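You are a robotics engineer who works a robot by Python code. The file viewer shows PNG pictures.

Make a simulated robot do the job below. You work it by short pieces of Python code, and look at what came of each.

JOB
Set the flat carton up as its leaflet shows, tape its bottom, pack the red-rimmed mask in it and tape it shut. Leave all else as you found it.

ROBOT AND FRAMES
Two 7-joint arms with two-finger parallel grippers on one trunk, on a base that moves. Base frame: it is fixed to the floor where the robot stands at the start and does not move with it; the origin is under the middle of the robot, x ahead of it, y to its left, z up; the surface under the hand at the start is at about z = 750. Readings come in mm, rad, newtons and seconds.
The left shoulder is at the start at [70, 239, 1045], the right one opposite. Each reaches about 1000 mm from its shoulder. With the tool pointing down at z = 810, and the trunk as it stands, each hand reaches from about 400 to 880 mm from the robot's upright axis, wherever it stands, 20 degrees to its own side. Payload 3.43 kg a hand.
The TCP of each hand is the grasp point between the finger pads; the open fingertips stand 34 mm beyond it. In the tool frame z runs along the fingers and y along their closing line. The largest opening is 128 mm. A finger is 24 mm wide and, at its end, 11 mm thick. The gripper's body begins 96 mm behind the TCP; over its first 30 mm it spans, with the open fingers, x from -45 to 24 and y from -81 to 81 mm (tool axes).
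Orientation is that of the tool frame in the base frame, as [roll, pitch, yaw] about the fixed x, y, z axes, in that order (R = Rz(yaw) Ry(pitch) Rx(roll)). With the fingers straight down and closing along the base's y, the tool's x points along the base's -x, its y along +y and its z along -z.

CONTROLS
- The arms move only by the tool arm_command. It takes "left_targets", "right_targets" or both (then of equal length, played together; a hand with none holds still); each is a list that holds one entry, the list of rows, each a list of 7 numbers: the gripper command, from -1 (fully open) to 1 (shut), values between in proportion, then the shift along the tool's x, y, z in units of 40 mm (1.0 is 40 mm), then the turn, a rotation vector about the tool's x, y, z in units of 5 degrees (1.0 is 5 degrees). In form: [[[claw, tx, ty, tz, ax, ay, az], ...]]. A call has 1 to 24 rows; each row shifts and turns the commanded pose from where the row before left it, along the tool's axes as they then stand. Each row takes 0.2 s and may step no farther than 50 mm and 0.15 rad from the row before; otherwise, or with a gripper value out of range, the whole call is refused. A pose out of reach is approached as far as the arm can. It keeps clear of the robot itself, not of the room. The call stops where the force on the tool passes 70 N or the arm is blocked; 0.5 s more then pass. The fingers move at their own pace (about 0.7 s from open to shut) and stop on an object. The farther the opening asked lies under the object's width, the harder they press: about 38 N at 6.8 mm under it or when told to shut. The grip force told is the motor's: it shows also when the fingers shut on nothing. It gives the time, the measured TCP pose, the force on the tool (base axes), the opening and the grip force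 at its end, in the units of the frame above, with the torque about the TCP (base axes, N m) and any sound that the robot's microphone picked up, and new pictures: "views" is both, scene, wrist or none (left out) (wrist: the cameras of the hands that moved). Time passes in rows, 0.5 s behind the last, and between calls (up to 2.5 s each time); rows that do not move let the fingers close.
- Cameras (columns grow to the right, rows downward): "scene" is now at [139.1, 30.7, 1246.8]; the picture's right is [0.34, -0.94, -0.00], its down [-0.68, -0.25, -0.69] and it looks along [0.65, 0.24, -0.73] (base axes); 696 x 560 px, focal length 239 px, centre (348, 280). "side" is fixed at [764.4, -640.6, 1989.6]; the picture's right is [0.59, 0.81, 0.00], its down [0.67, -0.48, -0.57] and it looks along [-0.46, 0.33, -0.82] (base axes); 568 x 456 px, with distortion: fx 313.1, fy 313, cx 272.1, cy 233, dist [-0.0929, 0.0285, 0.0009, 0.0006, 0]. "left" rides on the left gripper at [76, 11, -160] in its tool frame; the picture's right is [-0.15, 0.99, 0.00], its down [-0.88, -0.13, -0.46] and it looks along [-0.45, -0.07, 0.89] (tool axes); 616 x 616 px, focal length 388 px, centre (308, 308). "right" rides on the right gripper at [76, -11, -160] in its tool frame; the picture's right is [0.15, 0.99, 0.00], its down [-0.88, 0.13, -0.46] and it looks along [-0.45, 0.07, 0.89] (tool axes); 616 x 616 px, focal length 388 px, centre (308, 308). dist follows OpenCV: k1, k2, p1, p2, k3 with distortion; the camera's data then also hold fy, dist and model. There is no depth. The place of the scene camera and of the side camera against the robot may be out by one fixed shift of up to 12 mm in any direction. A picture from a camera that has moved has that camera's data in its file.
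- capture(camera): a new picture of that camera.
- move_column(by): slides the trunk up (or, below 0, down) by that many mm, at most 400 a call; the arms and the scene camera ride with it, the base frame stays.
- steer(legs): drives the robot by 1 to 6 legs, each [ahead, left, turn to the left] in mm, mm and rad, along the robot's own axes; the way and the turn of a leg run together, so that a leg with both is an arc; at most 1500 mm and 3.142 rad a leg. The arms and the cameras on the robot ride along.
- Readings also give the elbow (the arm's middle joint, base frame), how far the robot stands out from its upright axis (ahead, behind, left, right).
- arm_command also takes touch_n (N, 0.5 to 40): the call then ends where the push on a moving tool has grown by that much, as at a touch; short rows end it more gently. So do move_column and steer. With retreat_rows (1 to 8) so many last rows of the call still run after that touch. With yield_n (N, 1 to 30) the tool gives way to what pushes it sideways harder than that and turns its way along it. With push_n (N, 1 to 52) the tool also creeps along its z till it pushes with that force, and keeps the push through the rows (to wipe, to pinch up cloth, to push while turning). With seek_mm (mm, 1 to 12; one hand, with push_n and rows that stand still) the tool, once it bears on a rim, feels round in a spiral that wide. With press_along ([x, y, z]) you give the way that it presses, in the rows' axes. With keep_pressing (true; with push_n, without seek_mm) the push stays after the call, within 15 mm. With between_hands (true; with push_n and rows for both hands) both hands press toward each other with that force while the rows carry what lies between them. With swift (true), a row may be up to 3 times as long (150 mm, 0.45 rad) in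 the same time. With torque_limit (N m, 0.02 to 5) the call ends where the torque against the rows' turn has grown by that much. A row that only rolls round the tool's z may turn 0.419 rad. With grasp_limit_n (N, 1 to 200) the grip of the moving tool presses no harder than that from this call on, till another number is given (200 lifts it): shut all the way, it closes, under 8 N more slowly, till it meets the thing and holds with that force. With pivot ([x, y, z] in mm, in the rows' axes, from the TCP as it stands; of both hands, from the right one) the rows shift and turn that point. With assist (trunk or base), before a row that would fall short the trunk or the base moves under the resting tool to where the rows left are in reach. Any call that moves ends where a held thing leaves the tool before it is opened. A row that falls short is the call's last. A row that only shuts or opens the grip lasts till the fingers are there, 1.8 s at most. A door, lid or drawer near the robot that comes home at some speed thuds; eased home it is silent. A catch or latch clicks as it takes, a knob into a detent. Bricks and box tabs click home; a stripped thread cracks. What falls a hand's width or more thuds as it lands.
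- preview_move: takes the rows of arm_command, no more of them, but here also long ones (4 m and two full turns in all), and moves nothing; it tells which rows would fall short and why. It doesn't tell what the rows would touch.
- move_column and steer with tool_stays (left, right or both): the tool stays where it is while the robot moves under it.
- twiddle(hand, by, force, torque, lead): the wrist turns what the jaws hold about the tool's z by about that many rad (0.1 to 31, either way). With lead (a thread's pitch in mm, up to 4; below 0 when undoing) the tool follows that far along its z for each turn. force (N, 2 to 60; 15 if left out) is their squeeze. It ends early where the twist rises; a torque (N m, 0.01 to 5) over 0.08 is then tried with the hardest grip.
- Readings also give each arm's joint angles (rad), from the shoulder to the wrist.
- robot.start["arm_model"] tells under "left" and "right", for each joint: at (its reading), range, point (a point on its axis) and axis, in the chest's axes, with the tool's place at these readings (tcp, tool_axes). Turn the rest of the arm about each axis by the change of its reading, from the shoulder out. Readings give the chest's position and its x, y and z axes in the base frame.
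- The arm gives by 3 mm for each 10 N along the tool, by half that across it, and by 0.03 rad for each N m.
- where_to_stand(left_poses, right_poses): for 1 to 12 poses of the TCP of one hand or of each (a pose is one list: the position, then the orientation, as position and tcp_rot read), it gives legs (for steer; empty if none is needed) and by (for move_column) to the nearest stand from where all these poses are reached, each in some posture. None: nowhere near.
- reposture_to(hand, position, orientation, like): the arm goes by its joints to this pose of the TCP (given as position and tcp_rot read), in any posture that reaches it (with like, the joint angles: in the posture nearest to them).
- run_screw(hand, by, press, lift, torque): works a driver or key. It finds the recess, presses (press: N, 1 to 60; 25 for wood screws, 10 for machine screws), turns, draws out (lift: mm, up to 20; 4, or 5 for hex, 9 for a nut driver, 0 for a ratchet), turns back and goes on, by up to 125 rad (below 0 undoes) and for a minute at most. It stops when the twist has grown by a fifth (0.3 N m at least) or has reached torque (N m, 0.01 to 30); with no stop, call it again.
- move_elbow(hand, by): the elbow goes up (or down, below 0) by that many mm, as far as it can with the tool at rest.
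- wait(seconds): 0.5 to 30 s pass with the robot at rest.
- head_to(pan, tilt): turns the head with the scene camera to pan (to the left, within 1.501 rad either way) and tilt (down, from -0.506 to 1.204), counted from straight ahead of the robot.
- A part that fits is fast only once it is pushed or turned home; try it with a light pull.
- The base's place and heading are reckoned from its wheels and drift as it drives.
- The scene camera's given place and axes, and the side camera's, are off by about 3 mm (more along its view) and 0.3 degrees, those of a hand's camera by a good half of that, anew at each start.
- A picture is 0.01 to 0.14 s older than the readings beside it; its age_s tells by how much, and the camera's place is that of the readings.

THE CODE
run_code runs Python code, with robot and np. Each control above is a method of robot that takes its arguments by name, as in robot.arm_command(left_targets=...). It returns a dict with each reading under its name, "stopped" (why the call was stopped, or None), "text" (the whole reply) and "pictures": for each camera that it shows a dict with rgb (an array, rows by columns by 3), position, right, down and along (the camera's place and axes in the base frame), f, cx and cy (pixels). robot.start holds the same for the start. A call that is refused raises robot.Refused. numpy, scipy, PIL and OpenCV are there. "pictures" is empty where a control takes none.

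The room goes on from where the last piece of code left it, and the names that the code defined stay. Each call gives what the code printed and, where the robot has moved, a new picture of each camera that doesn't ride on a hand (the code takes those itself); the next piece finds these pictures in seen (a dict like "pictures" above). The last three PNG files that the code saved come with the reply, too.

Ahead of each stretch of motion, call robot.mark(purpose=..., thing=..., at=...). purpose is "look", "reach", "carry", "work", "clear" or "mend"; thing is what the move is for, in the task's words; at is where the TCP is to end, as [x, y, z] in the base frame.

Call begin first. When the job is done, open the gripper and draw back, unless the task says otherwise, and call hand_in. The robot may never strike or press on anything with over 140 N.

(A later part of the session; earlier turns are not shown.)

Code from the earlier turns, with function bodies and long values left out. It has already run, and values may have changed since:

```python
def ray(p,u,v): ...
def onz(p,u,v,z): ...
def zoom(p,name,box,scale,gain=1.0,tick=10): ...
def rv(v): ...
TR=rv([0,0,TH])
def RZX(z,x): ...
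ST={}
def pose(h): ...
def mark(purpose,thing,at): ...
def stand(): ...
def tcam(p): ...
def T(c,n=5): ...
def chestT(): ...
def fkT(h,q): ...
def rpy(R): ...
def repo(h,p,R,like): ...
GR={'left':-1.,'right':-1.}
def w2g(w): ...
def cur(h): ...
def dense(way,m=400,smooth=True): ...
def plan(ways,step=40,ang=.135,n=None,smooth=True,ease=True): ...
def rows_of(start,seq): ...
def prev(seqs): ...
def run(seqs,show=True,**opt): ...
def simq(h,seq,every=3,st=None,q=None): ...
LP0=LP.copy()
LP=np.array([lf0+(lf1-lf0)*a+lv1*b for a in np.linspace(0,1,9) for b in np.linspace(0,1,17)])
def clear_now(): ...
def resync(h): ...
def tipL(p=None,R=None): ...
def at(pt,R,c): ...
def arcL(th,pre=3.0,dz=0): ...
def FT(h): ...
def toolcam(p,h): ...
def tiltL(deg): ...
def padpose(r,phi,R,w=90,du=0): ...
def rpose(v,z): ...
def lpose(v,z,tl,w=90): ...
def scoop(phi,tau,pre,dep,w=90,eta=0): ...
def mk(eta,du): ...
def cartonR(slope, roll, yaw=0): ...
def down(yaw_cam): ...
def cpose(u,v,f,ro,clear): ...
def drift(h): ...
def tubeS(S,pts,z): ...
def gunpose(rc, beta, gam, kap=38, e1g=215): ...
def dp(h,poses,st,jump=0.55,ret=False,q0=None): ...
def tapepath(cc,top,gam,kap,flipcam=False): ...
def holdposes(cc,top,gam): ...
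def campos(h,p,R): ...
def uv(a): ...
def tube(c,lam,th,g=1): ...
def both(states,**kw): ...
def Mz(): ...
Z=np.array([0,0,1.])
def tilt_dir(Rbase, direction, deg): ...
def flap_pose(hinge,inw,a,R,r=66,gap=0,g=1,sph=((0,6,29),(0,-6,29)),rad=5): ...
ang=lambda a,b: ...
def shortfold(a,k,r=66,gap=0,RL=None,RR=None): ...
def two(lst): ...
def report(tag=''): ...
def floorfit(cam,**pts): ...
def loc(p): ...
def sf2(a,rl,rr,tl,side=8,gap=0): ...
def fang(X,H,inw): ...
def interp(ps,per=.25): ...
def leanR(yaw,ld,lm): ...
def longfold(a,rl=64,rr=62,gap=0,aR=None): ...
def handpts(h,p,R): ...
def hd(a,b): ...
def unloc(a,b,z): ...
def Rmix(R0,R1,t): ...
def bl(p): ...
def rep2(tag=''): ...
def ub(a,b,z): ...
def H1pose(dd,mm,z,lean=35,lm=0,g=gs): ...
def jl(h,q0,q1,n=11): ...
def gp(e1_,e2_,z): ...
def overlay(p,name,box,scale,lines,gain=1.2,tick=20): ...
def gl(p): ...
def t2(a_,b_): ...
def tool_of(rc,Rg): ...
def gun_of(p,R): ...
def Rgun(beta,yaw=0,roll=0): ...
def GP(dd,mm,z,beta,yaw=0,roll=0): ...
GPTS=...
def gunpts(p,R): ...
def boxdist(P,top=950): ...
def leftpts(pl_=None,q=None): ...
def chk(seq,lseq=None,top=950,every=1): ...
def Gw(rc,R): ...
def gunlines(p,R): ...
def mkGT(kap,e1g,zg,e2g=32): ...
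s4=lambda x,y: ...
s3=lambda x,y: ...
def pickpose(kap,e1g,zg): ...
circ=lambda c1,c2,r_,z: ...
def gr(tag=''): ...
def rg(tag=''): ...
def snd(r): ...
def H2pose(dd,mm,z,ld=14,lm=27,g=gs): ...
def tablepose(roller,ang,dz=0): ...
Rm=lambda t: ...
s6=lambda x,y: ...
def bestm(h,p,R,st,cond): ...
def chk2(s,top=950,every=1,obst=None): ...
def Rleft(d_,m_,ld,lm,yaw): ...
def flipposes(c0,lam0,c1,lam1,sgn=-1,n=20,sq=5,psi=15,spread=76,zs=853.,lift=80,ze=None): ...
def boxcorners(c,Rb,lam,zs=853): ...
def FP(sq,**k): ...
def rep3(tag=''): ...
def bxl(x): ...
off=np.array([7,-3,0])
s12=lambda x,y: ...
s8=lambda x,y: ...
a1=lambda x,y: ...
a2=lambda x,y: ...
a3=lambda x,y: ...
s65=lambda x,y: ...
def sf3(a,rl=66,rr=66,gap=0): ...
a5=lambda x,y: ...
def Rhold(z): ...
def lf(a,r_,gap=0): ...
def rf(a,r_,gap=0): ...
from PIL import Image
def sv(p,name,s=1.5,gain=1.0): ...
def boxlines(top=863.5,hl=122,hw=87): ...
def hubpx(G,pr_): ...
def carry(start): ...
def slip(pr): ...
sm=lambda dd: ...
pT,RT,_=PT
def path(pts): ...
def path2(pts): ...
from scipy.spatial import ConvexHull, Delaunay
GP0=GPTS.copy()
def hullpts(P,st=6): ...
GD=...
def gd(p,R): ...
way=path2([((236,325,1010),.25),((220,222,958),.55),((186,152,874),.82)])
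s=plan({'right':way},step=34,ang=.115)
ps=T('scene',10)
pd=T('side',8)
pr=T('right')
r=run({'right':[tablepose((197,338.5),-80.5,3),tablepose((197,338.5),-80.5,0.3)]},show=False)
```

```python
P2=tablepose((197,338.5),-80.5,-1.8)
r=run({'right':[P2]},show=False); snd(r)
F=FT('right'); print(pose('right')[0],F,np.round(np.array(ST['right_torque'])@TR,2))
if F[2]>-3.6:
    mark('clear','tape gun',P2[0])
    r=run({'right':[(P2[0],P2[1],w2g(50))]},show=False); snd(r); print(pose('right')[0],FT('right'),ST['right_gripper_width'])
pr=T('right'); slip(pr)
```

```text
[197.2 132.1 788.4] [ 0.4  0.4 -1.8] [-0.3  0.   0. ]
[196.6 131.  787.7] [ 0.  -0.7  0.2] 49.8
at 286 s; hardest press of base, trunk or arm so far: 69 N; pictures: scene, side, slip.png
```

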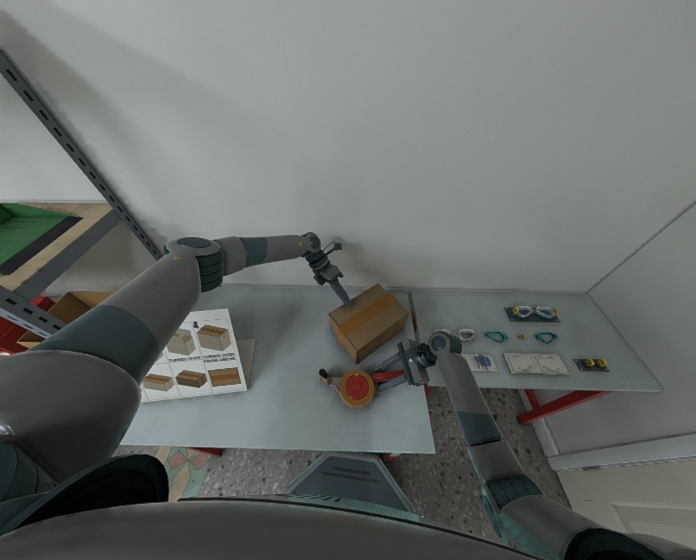

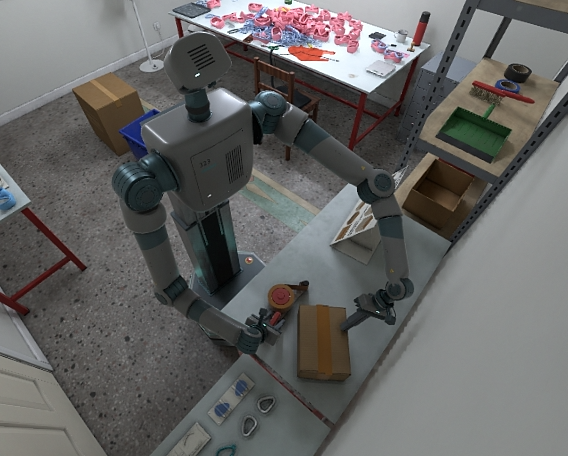

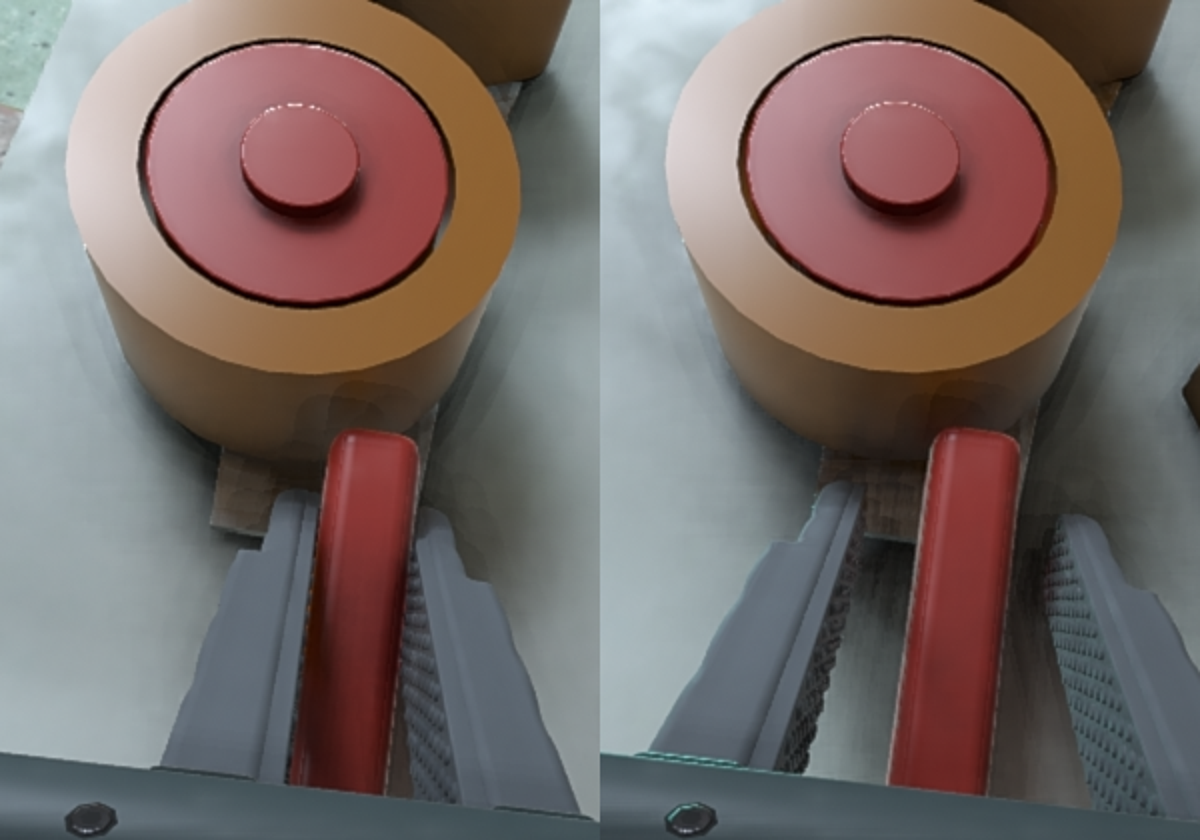

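```python
ps=T('scene',8); pd=T('side',8)
ps2=dict(ps); ps2['position']=np.array(ps['position'])+np.array(off)
TRc=np.array([296,613,1005.]);TLc=np.array([240,1032,1005.]);BR=np.array([143,590,751.]);BL=BR+TLc-TRc; RR_=np.array([333,613,751.])
L=[[BR,TRc,TLc,BL,BR],[BR,RR_,RR_+TLc-TRc]]
overlay(ps2,'s.png',(100,280,280,420),6,L,1.3,20)
overlay(pd,'d.png',(310,130,460,290),7,L,1.3,10)
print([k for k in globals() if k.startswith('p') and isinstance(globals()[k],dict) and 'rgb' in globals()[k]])
print(LP.min(0),LP.max(0),LP0.min(0),LP0.max(0), stand())
print(type(robot.start), list(robot.start['pictures'].keys()))
```

```text
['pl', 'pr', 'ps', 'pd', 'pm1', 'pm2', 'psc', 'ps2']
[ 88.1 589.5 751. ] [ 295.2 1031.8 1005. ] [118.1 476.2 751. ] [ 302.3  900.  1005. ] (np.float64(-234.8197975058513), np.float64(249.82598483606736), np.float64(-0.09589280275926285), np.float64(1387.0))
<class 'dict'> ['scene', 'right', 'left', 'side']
at 286 s; hardest press of base, trunk or arm so far: 69 N; pictures: s.png, d.png
```

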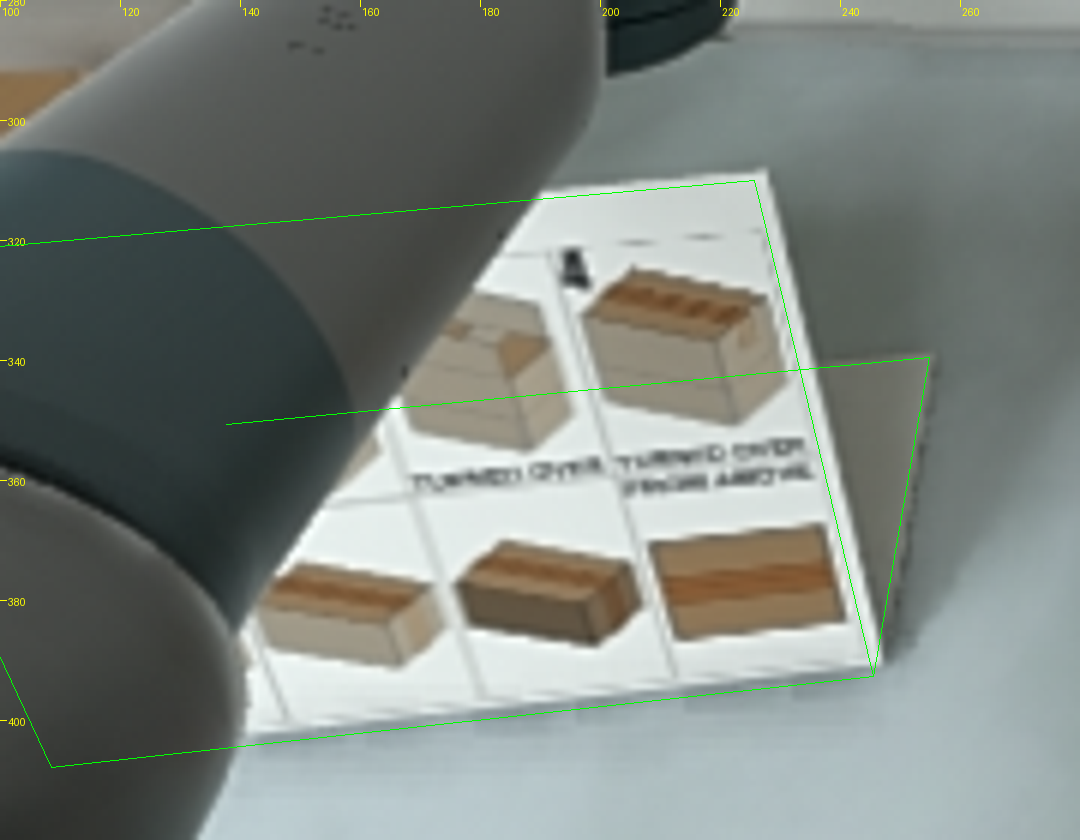

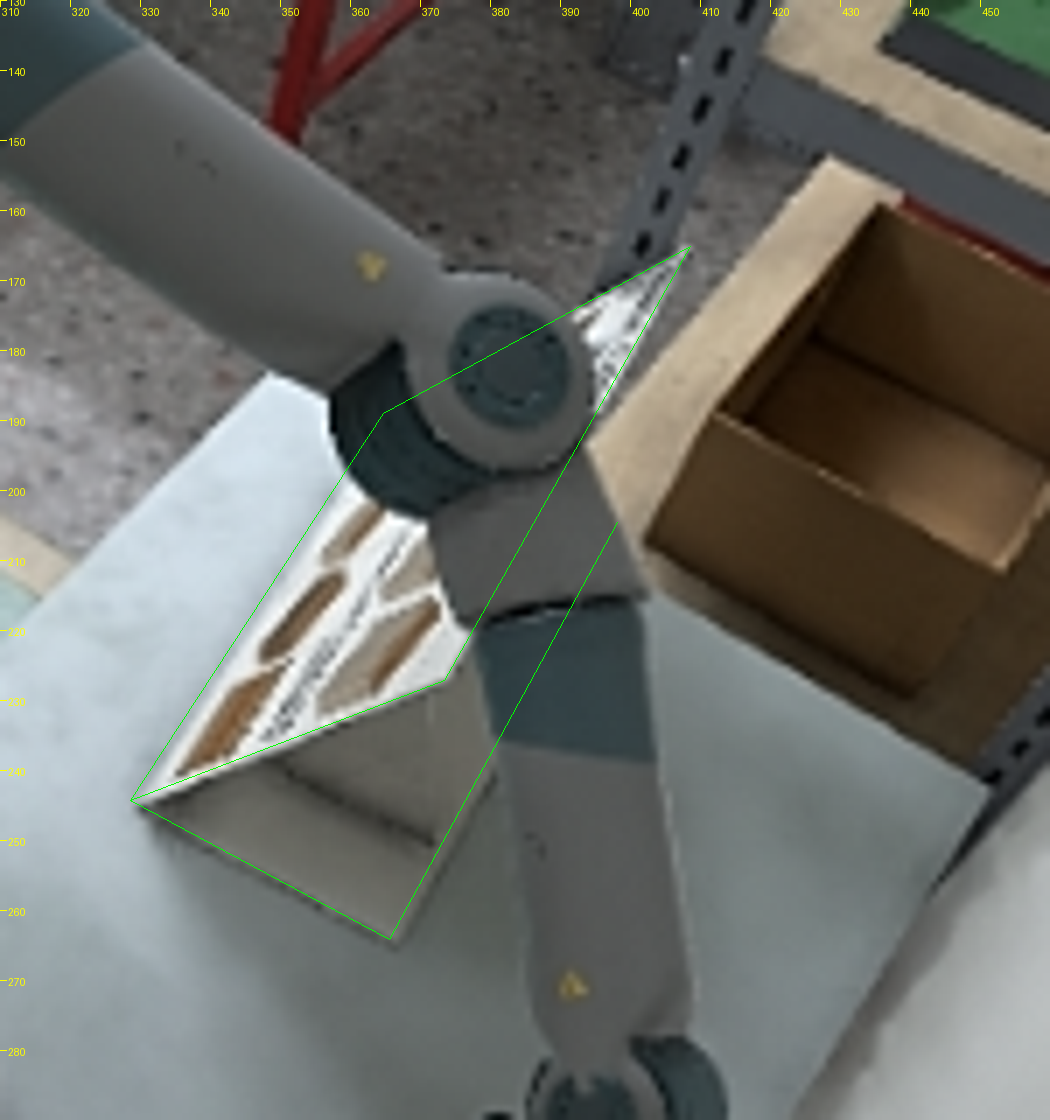

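```python
print('strut',onz(pd,351,240,754),onz(pd,372,250,754))
def vplane(p,u,v):
    o,dd=ray(p,u,v); return o[:2],dd[:2]/np.linalg.norm(dd[:2])
def vint(a,b):
    t=np.linalg.solve(np.c_[a[1],-b[1]],b[0]-a[0]); return a[0]+a[1]*t[0]
print('front upright',vint(vplane(pd,408,150),vplane(ps2,20,305)),'rear',vint(vplane(pd,455,236),vplane(ps2,100,175)))
e=(TLc-TRc)/np.linalg.norm(TLc-TRc); sd=(BR-TRc); sd-=e*(sd@e); sd/=np.linalg.norm(sd); nb=np.cross(e,sd); print(e,sd,nb)
Rl=RZX(sd,-e); AL=165
pg=TRc+e*AL+sd*16; pre=pg-sd*78
pL,RL=cur('left')
wl=[(pL+Z*35-RL[:,2]*10,RL,GR['left']),(np.array([425,430,1020.]),Rmix(RL,Rl,.35),w2g(25)),(np.array([365,640,1085.]),Rmix(RL,Rl,.8),w2g(44)),(pre,Rl,w2g(44))]
pR,RR=cur('right')
wr=[(pR-RR[:,2]*45+Z*15,RR,GR['right']),(np.array([150,40,935.]),RR,-0.2)]
s=plan({'left':wl,'right':wr},step=42,ang=.13)
for i,(p,R,g) in enumerate(s['left']):
    Lp=handpts('left',p,R); print(i,np.round(p),'box %.0f umax %.0f leaf %.0f'%(boxdist(Lp,863),Lp[:,0].max(),np.linalg.norm(Lp[:,None]-LP[None],axis=-1).min()),np.round(s['right'][i][0]))
prev(s); q=simq('left',s['left'],every=2); simq('right',s['right'],every=6)
simq('left',[(pg,Rl,1),(pg+np.array([8,-60,0]),Rl,1),(pg+np.array([15,-125,0]),rv(Z*-.05)@Rl,1)],every=1,q=q)
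```

```text
strut [210.5 678.5 754. ] [316.  696.3 754. ]
front upright [ 213.4 1011.8] rear [584.  988.3]
[-0.1  1.   0. ] [-0.5 -0.1 -0.9] [-0.8 -0.1  0.5]
0 [434. 275. 909.] box 11 umax 569 leaf 266 [198. 128. 793.]
1 [435. 286. 948.] box 50 umax 571 leaf 271 [200. 122. 803.]
2 [434. 317. 973.] box 78 umax 571 leaf 260 [201. 115. 814.]
3 [431. 354. 991.] box 102 umax 572 leaf 238 [202. 109. 825.]
4 [ 429.  392. 1005.] box 127 umax 575 leaf 217 [202. 103. 836.]
5 [ 425.  430. 1020.] box 153 umax 576 leaf 201 [201.  96. 846.]
6 [ 419.  467. 1036.] box 184 umax 576 leaf 178 [200.  90. 857.]
7 [ 410.  503. 1051.] box 218 umax 571 leaf 144 [197.  84. 867.]
8 [ 400.  540. 1065.] box 252 umax 564 leaf 113 [193.  77. 877.]
9 [ 387.  577. 1076.] box 287 umax 555 leaf 88 [188.  71. 887.]
10 [ 374.  614. 1083.] box 322 umax 546 leaf 77 [182.  65. 897.]
11 [ 361.  653. 1085.] box 355 umax 536 leaf 75 [176.  59. 906.]
12 [ 346.  691. 1081.] box 387 umax 524 leaf 66 [169.  54. 915.]
13 [ 330.  727. 1074.] box 419 umax 511 leaf 57 [162.  48. 923.]
14 [ 314.  763. 1064.] box 450 umax 496 leaf 43 [154.  43. 931.]
15 [ 306.  781. 1058.] box 465 umax 489 leaf 36 [150.  40. 935.]
rows 16 | every row is in reach
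   0 [434. 275. 909.] [1.24, 0.39, -1.78, 0.99, -0.96, 1.08, -0.43] m0.79 E [ 256.  577. 1248.] W [ 500.  394. 1102.] cl169 
   2 [434. 317. 973.] [1.34, 0.49, -1.76, 1.1, -0.98, 1.2, -0.42] m0.80 E [ 257.  615. 1289.] W [ 510.  426. 1168.] cl203 
   4 [ 429.  392. 1005.] [1.38, 0.6, -1.75, 1.14, -1.0, 1.35, -0.52] m0.66 E [ 245.  658. 1311.] W [ 516.  487. 1203.] cl216 
   6 [ 419.  467. 1036.] [1.42, 0.7, -1.74, 1.16, -1.04, 1.49, -0.63] m0.52 E [ 229.  695. 1330.] W [ 517.  547. 1235.] cl236 
   8 [ 400.  540. 1065.] [1.47, 0.8, -1.74, 1.21, -1.08, 1.62, -0.74] m0.39 E [ 206.  734. 1349.] W [ 506.  603. 1266.] cl257 
   10 [ 374.  614. 1083.] [1.5, 0.91, -1.75, 1.25, -1.15, 1.72, -0.87] m0.29 E [ 177.  770. 1361.] W [ 488.  660. 1285.] cl269 
   12 [ 346.  691. 1081.] [1.49, 1.02, -1.73, 1.26, -1.24, 1.79, -1.02] m0.22 E [ 145.  802. 1361.] W [ 464.  722. 1283.] cl262 
   14 [ 314.  763. 1064.] [1.42, 1.12, -1.68, 1.25, -1.35, 1.82, -1.19] m0.18 E [ 111.  828. 1350.] W [ 435.  782. 1266.] cl242 
   15 [ 306.  781. 1058.] [1.39, 1.14, -1.65, 1.25, -1.38, 1.83, -1.23] m0.18 E [ 103.  834. 1346.] W [ 428.  797. 1260.] cl235 
   0 [198. 128. 793.] [0.12, 0.22, -0.3, 1.6, 0.94, -1.61, 1.66] m0.40 E [-109.  -85.  974.] W [223. -22. 973.] cl577 
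   6 [200.  90. 857.] [0.13, 0.24, -0.2, 1.76, 0.99, -1.78, 1.73] m0.22 E [-106. -101.  979.] W [ 225.  -60. 1038.] cl622 
   12 [169.  54. 915.] [0.09, 0.27, -0.07, 1.95, 1.07, -1.95, 1.81] m0.06 E [-123. -115.  980.] W [ 194.  -96. 1095.] cl668 
   15 [150.  40. 935.] [0.08, 0.41, -0.14, 2.03, 1.2, -1.86, 1.91] m0.14 E [-136. -168.  997.] W [ 175. -110. 1116.] cl688 
   0 [266. 775. 991.] [1.26, 1.18, -1.67, 1.34, -1.39, 1.68, -1.2] m0.33 E [  81.  845. 1325.] W [ 388.  792. 1193.] cl167 
   1 [274. 715. 991.] [1.31, 1.13, -1.73, 1.44, -1.35, 1.64, -1.06] m0.37 E [ 102.  832. 1327.] W [ 396.  732. 1193.] cl167 
   2 [281. 650. 991.] [1.36, 1.04, -1.79, 1.52, -1.33, 1.6, -0.95] m0.40 E [ 132.  809. 1329.] W [ 403.  661. 1193.] cl168
at 286 s; hardest press of base, trunk or arm so far: 69 N; pictures: scene, side
```

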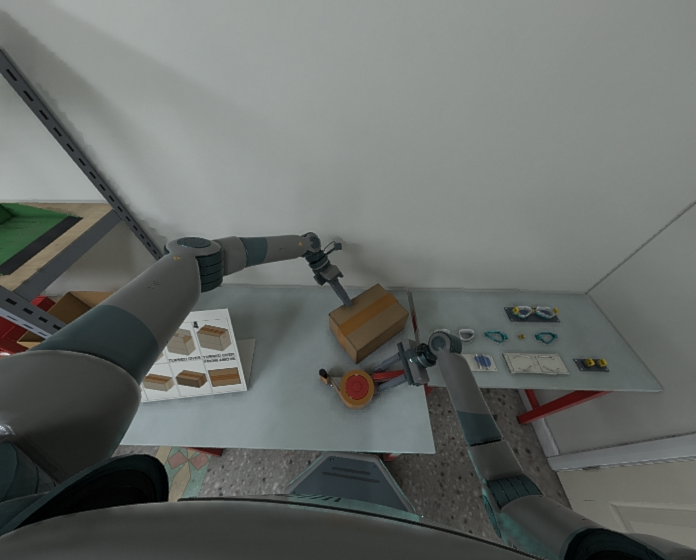

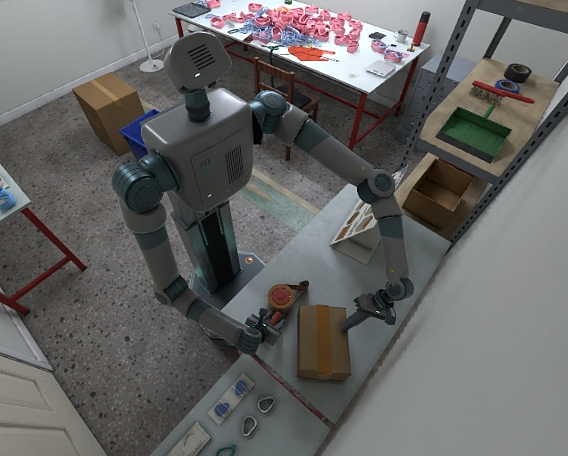

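```python
AL=140
pg=TRc+e*AL+sd*16; pre=pg-sd*80
wl=[(pL+Z*35-RL[:,2]*6,RL,GR['left']),(np.array([405,420,1020.]),Rmix(RL,Rl,.35),w2g(25)),(np.array([350,620,1085.]),Rmix(RL,Rl,.8),w2g(44)),(pre,Rl,w2g(44))]
wr=[(pR-RR[:,2]*45+Z*18,RR,GR['right']),(np.array([165,20,910.]),RR,-1.0)]
s=plan({'left':wl,'right':wr},step=40,ang=.13)
print([ (round(handpts('left',p,R)[:,0].max()),round(np.linalg.norm(handpts('left',p,R)[:,None]-LP[None],axis=-1).min())) for p,R,g in s['left']])
prev(s)
mark('mend','leaflet',pg)
r=run(s); clear_now()
ps=T('scene',6); pd=T('side',6); pl=T('left')
overlay(pl,'l.png',(0,0,616,616),1.6,L,1.2,50); zoom(pd,'d.png',(270,130,460,400),4.2,1.3,20)
```

```text
[(568, 265), (569, 272), (566, 261), (562, 238), (560, 215), (557, 195), (554, 183), (549, 148), (543, 116), (536, 88), (530, 70), (523, 67), (515, 62), (506, 55), (497, 43), (493, 37)]
rows 16 | every row is in reach
t 290.0 stopped: None
  left [ 308.4  755.  1060.6] z [-0.51, -0.07, -0.86] x [0.13, -0.99, 0.0] F [-0.1 -0.7 -0.4] T [-0.02, 0.0, 0.0] w 43.5 g 0.1 
     q [1.56, 1.11, -1.91, 1.33, -1.27, 1.73, -1.16] E [ 112.  831. 1374.]
  right [165.2  19.5 909.6] z [-0.1, 0.64, -0.76] x [-0.13, 0.75, 0.65] F [0.  0.  0.5] T [-0.0, -0.01, -0.02] w 128.2 g 0.1 
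     q [0.1, 0.53, -0.22, 1.93, 1.27, -1.71, 1.85] E [-136. -209. 1020.]
   left joints allow a turn about the tool's z of: [1.745, -4.189] | right joints allow a turn about the tool's z of: [1.222, -4.887] | hardest press of base, trunk or arm so far: 69 N | stops so far: 1
   err left [-2.  -1.2  0.9] [-0.001, -0.004, -0.002]
   err right [ 0.2 -0.5 -0.4] [0.006, -0.006, -0.003]
leaflet clearance left 338.0 243.0
at 290 s; hardest press of base, trunk or arm so far: 69 N; pictures: scene, side, l.png, d.png
```

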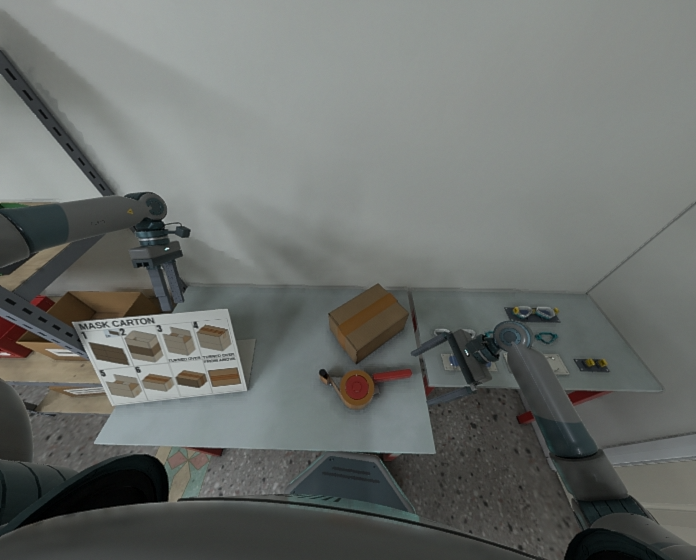

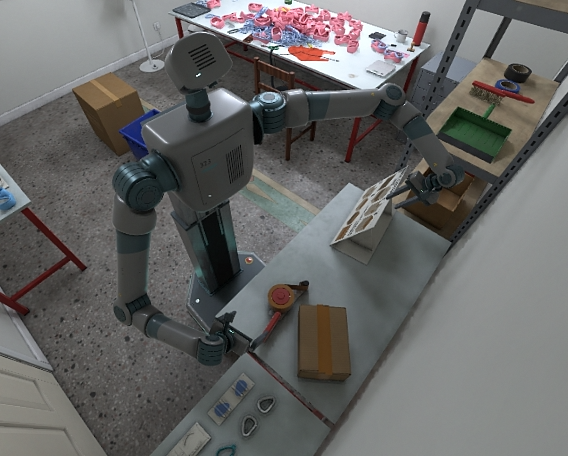

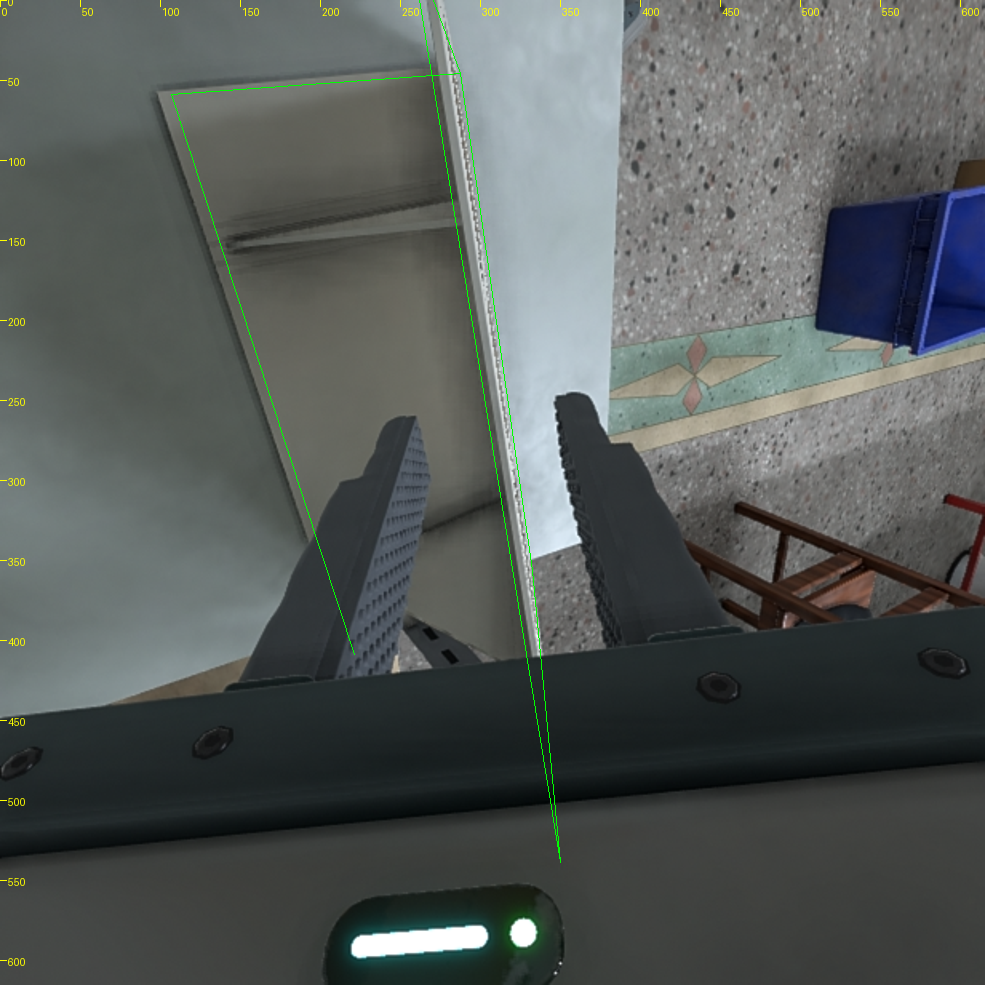

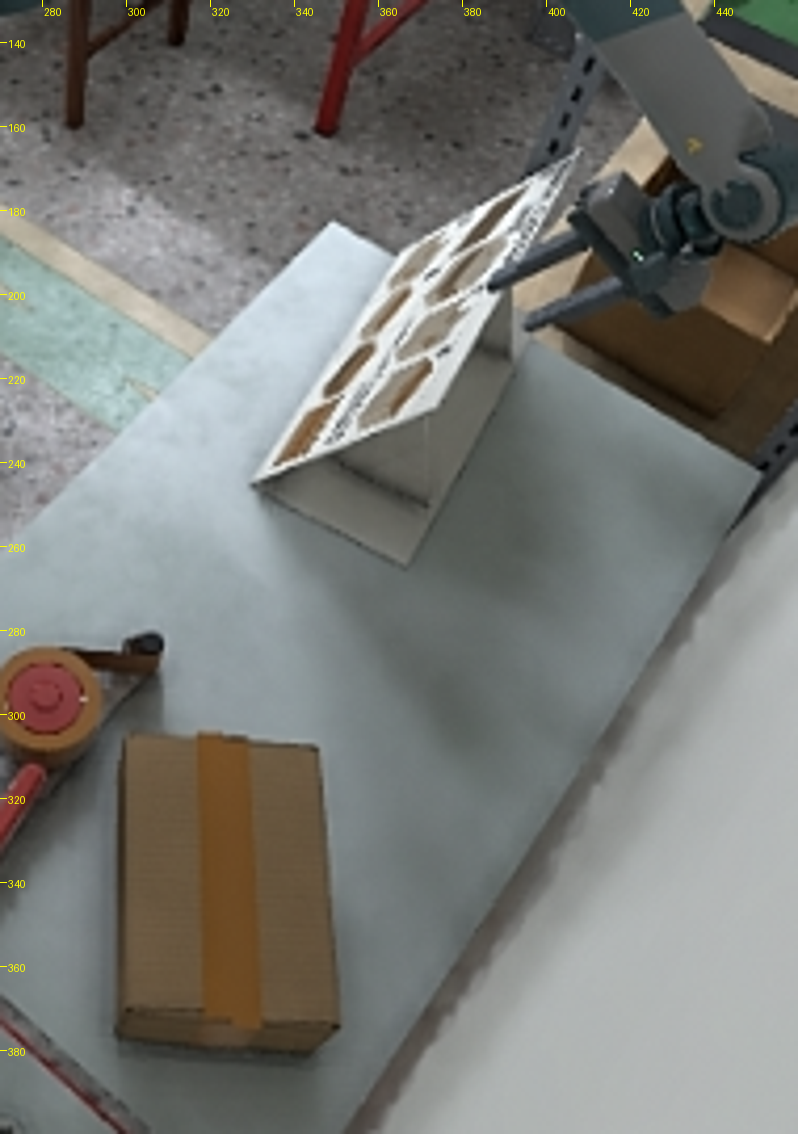

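```python
p,R=pose('left')
for u,v in [(271,0),(279,50),(294,150),(309,250),(324,350),(333,408)]:
    X=onz(pl,u,v,1005); print((u,v),X.round(1),(R.T@(X-p)).round(1))
zoom(pl,'l.png',(240,0,380,420),2.5,1.2,20)
p0s=dict(pd); p0s['rgb']=robot.start['pictures']['side']['rgb']
A0=np.asarray(p0s['rgb'],float);A1=np.asarray(pd['rgb'],float)
box=(305,155,420,295)
zoom(p0s,'a.png',box,8,1.2,10); zoom(pd,'b.png',box,8,1.2,10)
```

```text
(271, 0) [ 289.6  627.8 1005. ] [123.6   1.3  65.9]
(279, 50) [ 286.9  647.3 1005. ] [103.9   1.5  66. ]
(294, 150) [ 281.1  692.8 1005. ] [58.1  1.3 65.8]
(309, 250) [ 273.9  749.3 1005. ] [ 1.   1.1 65.7]
(324, 350) [ 264.7  821.7 1005. ] [-71.9   0.9  65.4]
(333, 408) [ 257.9  873.8 1005. ] [-124.5    0.9   65.4]
at 290 s; hardest press of base, trunk or arm so far: 69 N; pictures: l.png, a.png, b.png
```

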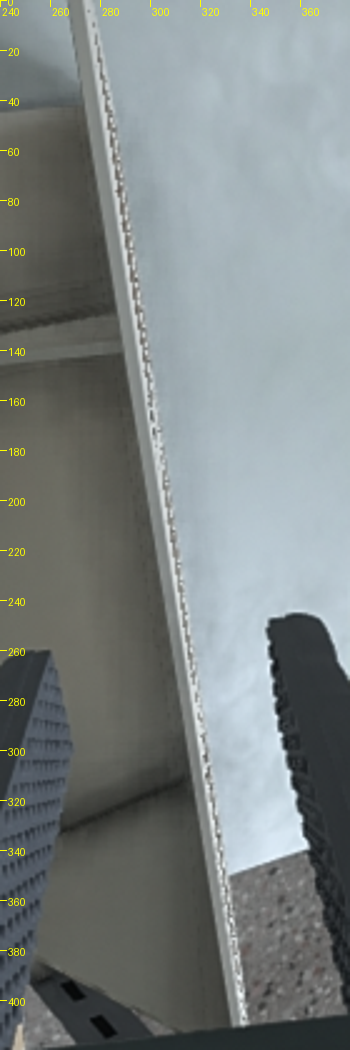

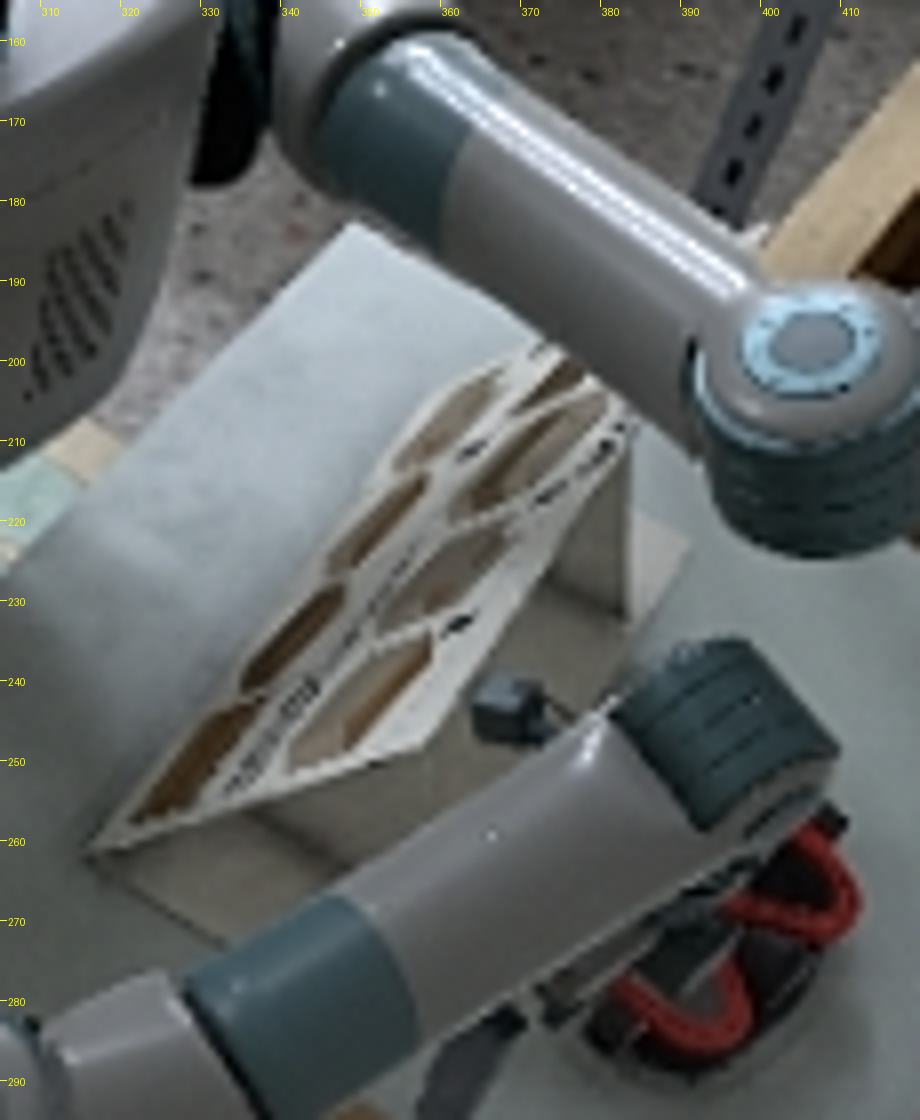

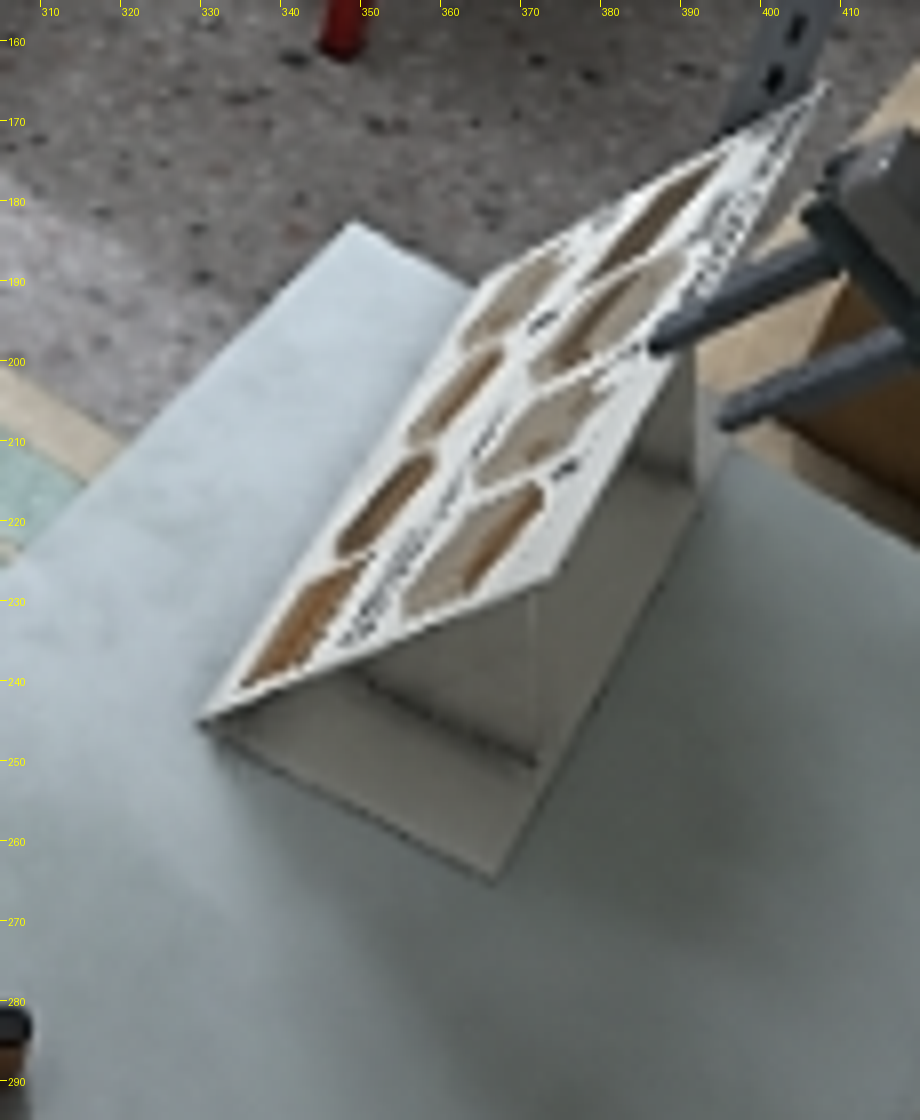

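```python
old=np.array([onz(pd,315.3,261.2,752),onz(pd,357.8,248.3,1005),onz(pd,400.6,182.8,1005),onz(pd,383,231.7,754)])
new=np.array([onz(pd,329.5,245,752),onz(pd,373.8,227,1005),onz(pd,408.6,165,1005),onz(pd,391.5,215.3,754)])
print(old,new,old-new)
co,cn=old.mean(0),new.mean(0); a_=(new-cn)[:,:2]; b_=(old-co)[:,:2]
th=np.arctan2((a_[:,0]*b_[:,1]-a_[:,1]*b_[:,0]).sum(),(a_*b_).sum()); print('yaw',np.degrees(th))
XF=lambda P,t=1.0: (P-cn)@rv(Z*th*t).T+cn+(co-cn)*t
print(XF(new)-old)
pc,Rc=cur('left'); err=pose('left')[0]-pc
pg=p+R@np.array([0,1.0,80])-err
print(pg,XF(pg))
s=plan({'left':[(pg,Rc,w2g(30))]},step=28)
r=run(s,show=False); snd(r); print(pose('left')[0],FT('left'))
pl=T('left'); sv(pl,'l.png',1.5,1.2)
```

```text
[[ 150.4  475.1  752. ]
 [ 301.5  489.2 1005. ]
 [ 264.   904.2 1005. ]
 [ 302.9  823.2  754. ]] [[ 148.7  589.1  752. ]
 [ 296.6  614.8 1005. ]
 [ 239.  1033.6 1005. ]
 [ 285.1  942.2  754. ]] [[   1.7 -114.    -0. ]
 [   5.  -125.6    0. ]
 [  25.  -129.4    0. ]
 [  17.8 -119.     0. ]]
yaw -2.815878830631535
[[ 0.7 -3.2  0. ]
 [-1.5  1.1 -0. ]
 [-0.9  7.3 -0. ]
 [ 1.8 -5.2  0. ]]
[268.6 750.6 991.7] [278.7 627.4 991.7]
[266.7 748.7 992.2] [-0.6 -0.2 -0.9]
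at 292 s; hardest press of base, trunk or arm so far: 69 N; pictures: scene, side, l.png
```

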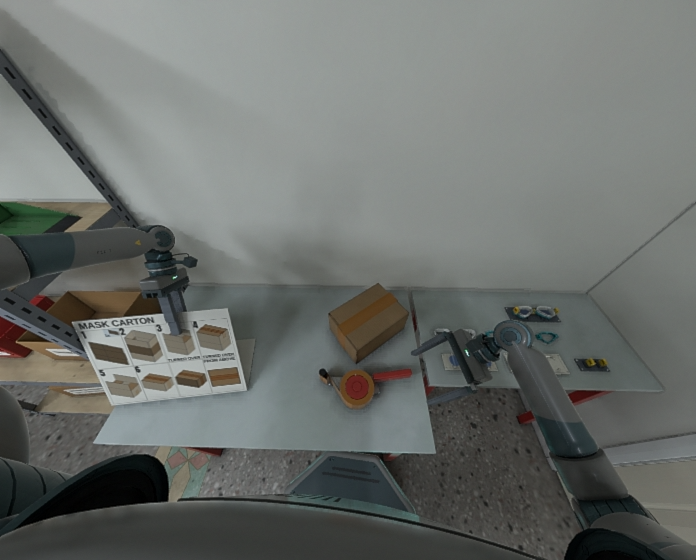

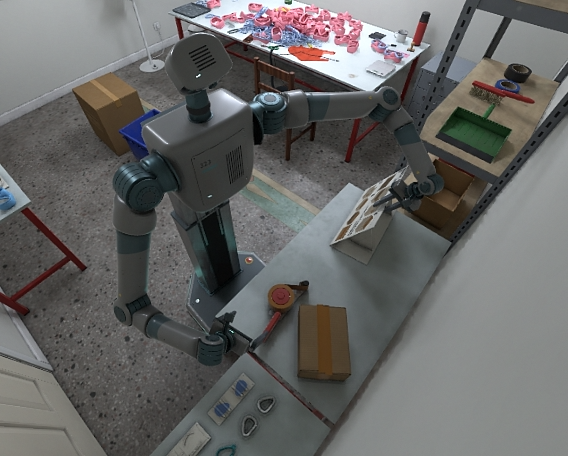

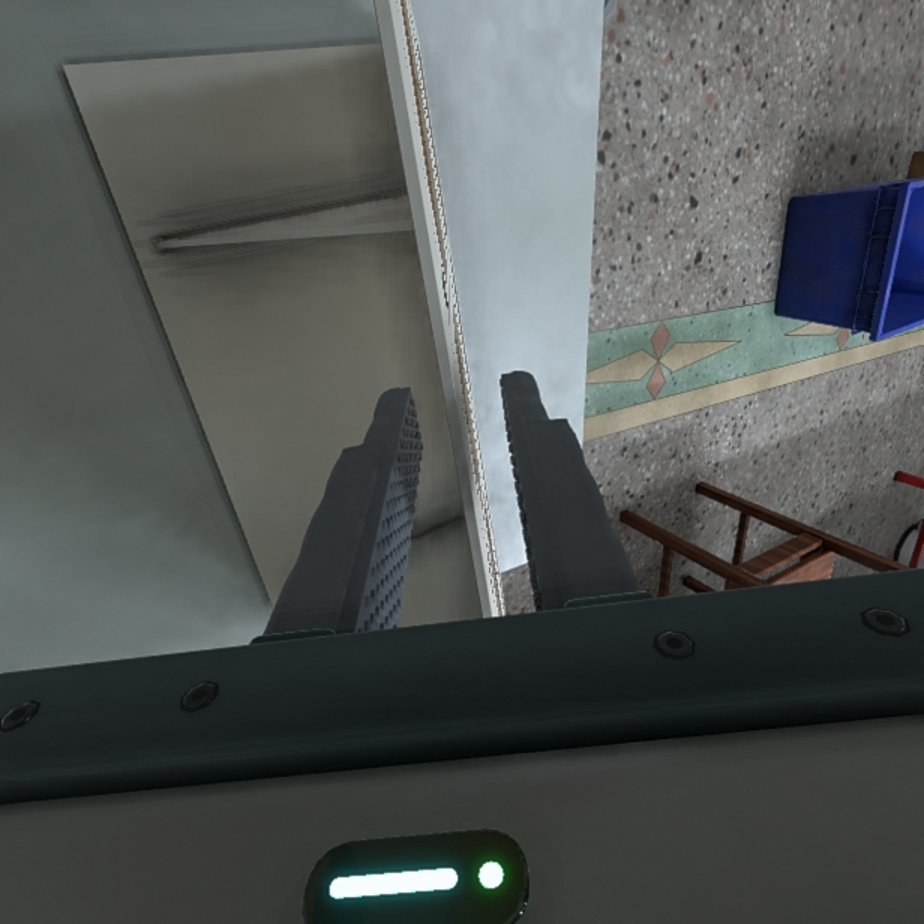

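```python
r=run({'left':[(pg,Rc,1.0)]},show=False,grasp_limit_n=30); snd(r); print(pose('left')[0],FT('left'),ST['left_gripper_width'],ST['left_finger_force'])
ok=ST['left_gripper_width']<8 and np.linalg.norm(FT('left'))<12
sl_=lambda t,dz=0.5:(XF(pg,t)+Z*dz,rv(Z*th*t)@Rc,1.0)
if ok:
    mark('mend','leaflet',XF(pg))
    r=run({'left':[sl_(.03),sl_(.08),sl_(.15)]},show=False); snd(r); F=FT('left'); print(pose('left')[0],F,np.round(np.array(ST['left_torque'])@TR,2))
    if np.linalg.norm(F)<14 and not r['stopped']:
        r=run({'left':[sl_(t) for t in(.22,.33,.46,.6,.74,.86,.95,1.0)]},show=False); snd(r); print(pose('left')[0],FT('left'),np.round(np.array(ST['left_torque'])@TR,2))
pd=T('side',6); zoom(pd,'b.png',box,8,1.2,10); pl=T('left'); sv(pl,'l.png',1.2,1.2)
```

```text
[264.6 747.8 993.3] [-0.5 -1.   1.5] 2.8 28.4
[267.1 731.2 991.8] [0.  1.8 1.3] [ 0.1 -0.4  0.1]
[276.  625.9 992.4] [ 0.1  0.1 -1.4] [ 0.1 -0.2 -0. ]
at 296 s; hardest press of base, trunk or arm so far: 69 N; pictures: scene, side, b.png, l.png
```

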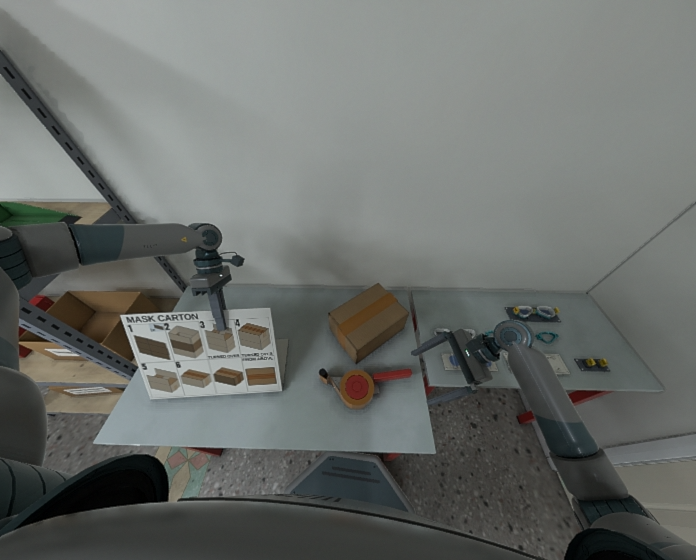

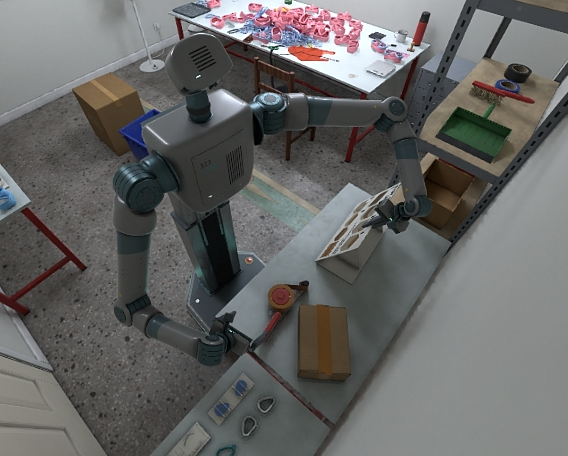

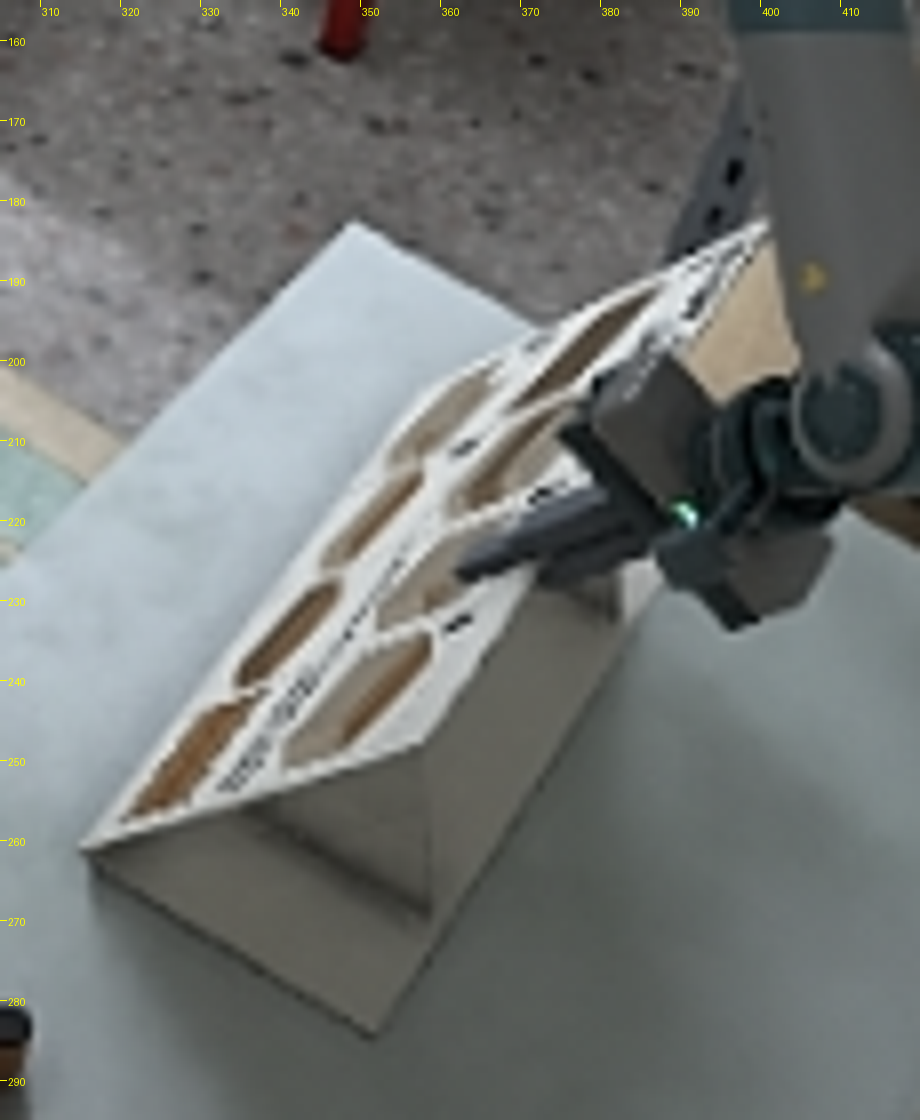

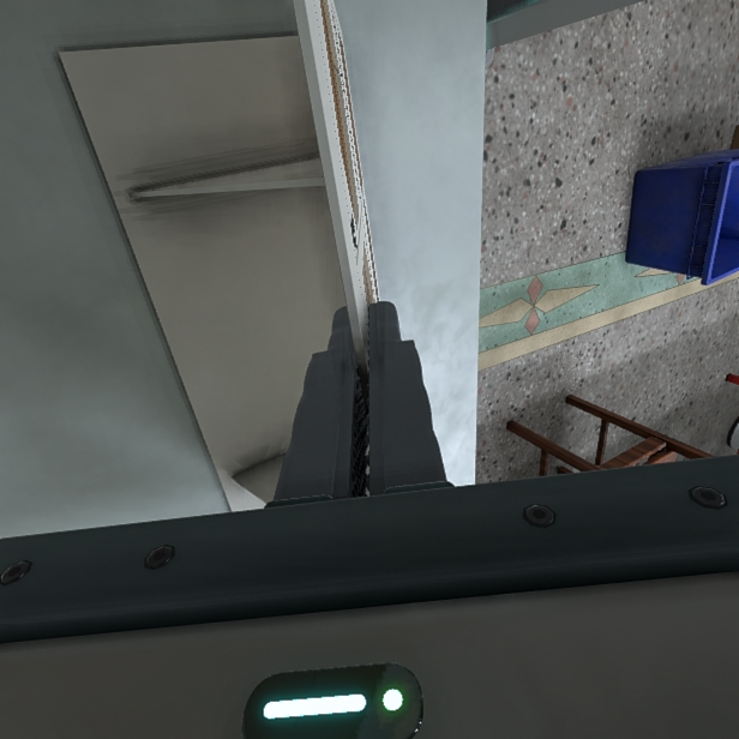

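```python
pc,Rc2=cur('left')
pf=pc-Rc2[:,2]*135+np.array([-15,-25,15.])
mark('clear','leaflet',pf)
r=run({'left':[(pc-Z*0.5,Rc2,w2g(36))]},show=False,grasp_limit_n=200); snd(r); print(FT('left'),ST['left_gripper_width'])
s=plan({'left':[(pc-Rc2[:,2]*65,Rc2,w2g(50)),(pf,Rc2,-1.0)]},step=35)
prev(s); print(max(handpts('left',p,R)[:,0].max() for p,R,g in s['left']))
r=run(s)
ps=T('scene',8); pd=T('side',8)
sv(ps,'s.png',1.6,1.2)
im=np.concatenate([np.asarray(p0s['rgb'],float)[120:456,150:500],np.asarray(pd['rgb'],float)[120:456,150:500]],1)
Image.fromarray(np.clip(im*1.15,0,255).astype(np.uint8)).resize((1750,840),Image.BICUBIC).save('cmp.png')
zoom(ps,'z.png',(305,270,425,420),7,1.5,10)
```

```text
[ 0.2  0.3 -0.3] 35.8
rows 6 | every row is in reach
517.1137499850709
t 298.3 stopped: None
  left [ 332.   608.3 1123.7] z [-0.51, -0.04, -0.86] x [0.09, -1.0, -0.0] F [-0.2 -1.   0.1] T [0.0, 0.02, 0.01] w 127.9 g 0.1 
     q [1.66, 0.95, -1.87, 1.51, -1.15, 1.76, -0.85] E [ 166.  786. 1397.]
  right [165.1  19.5 909.5] z [-0.1, 0.64, -0.76] x [-0.13, 0.75, 0.65] F [-0.4  0.9  0.1] T [-0.01, 0.01, -0.01] w 128.2 g 0.1 
     q [0.1, 0.53, -0.22, 1.94, 1.27, -1.71, 1.86] E [-139. -210. 1018.]
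   left joints allow a turn about the tool's z of: [2.094, -4.014] | hardest press of base, trunk or arm so far: 69 N | stops so far: 1
   err left [-1.7  0.1  1.2] [0.005, -0.008, 0.004]
at 298 s; hardest press of base, trunk or arm so far: 69 N; pictures: scene, side, s.png, cmp.png, z.png
```

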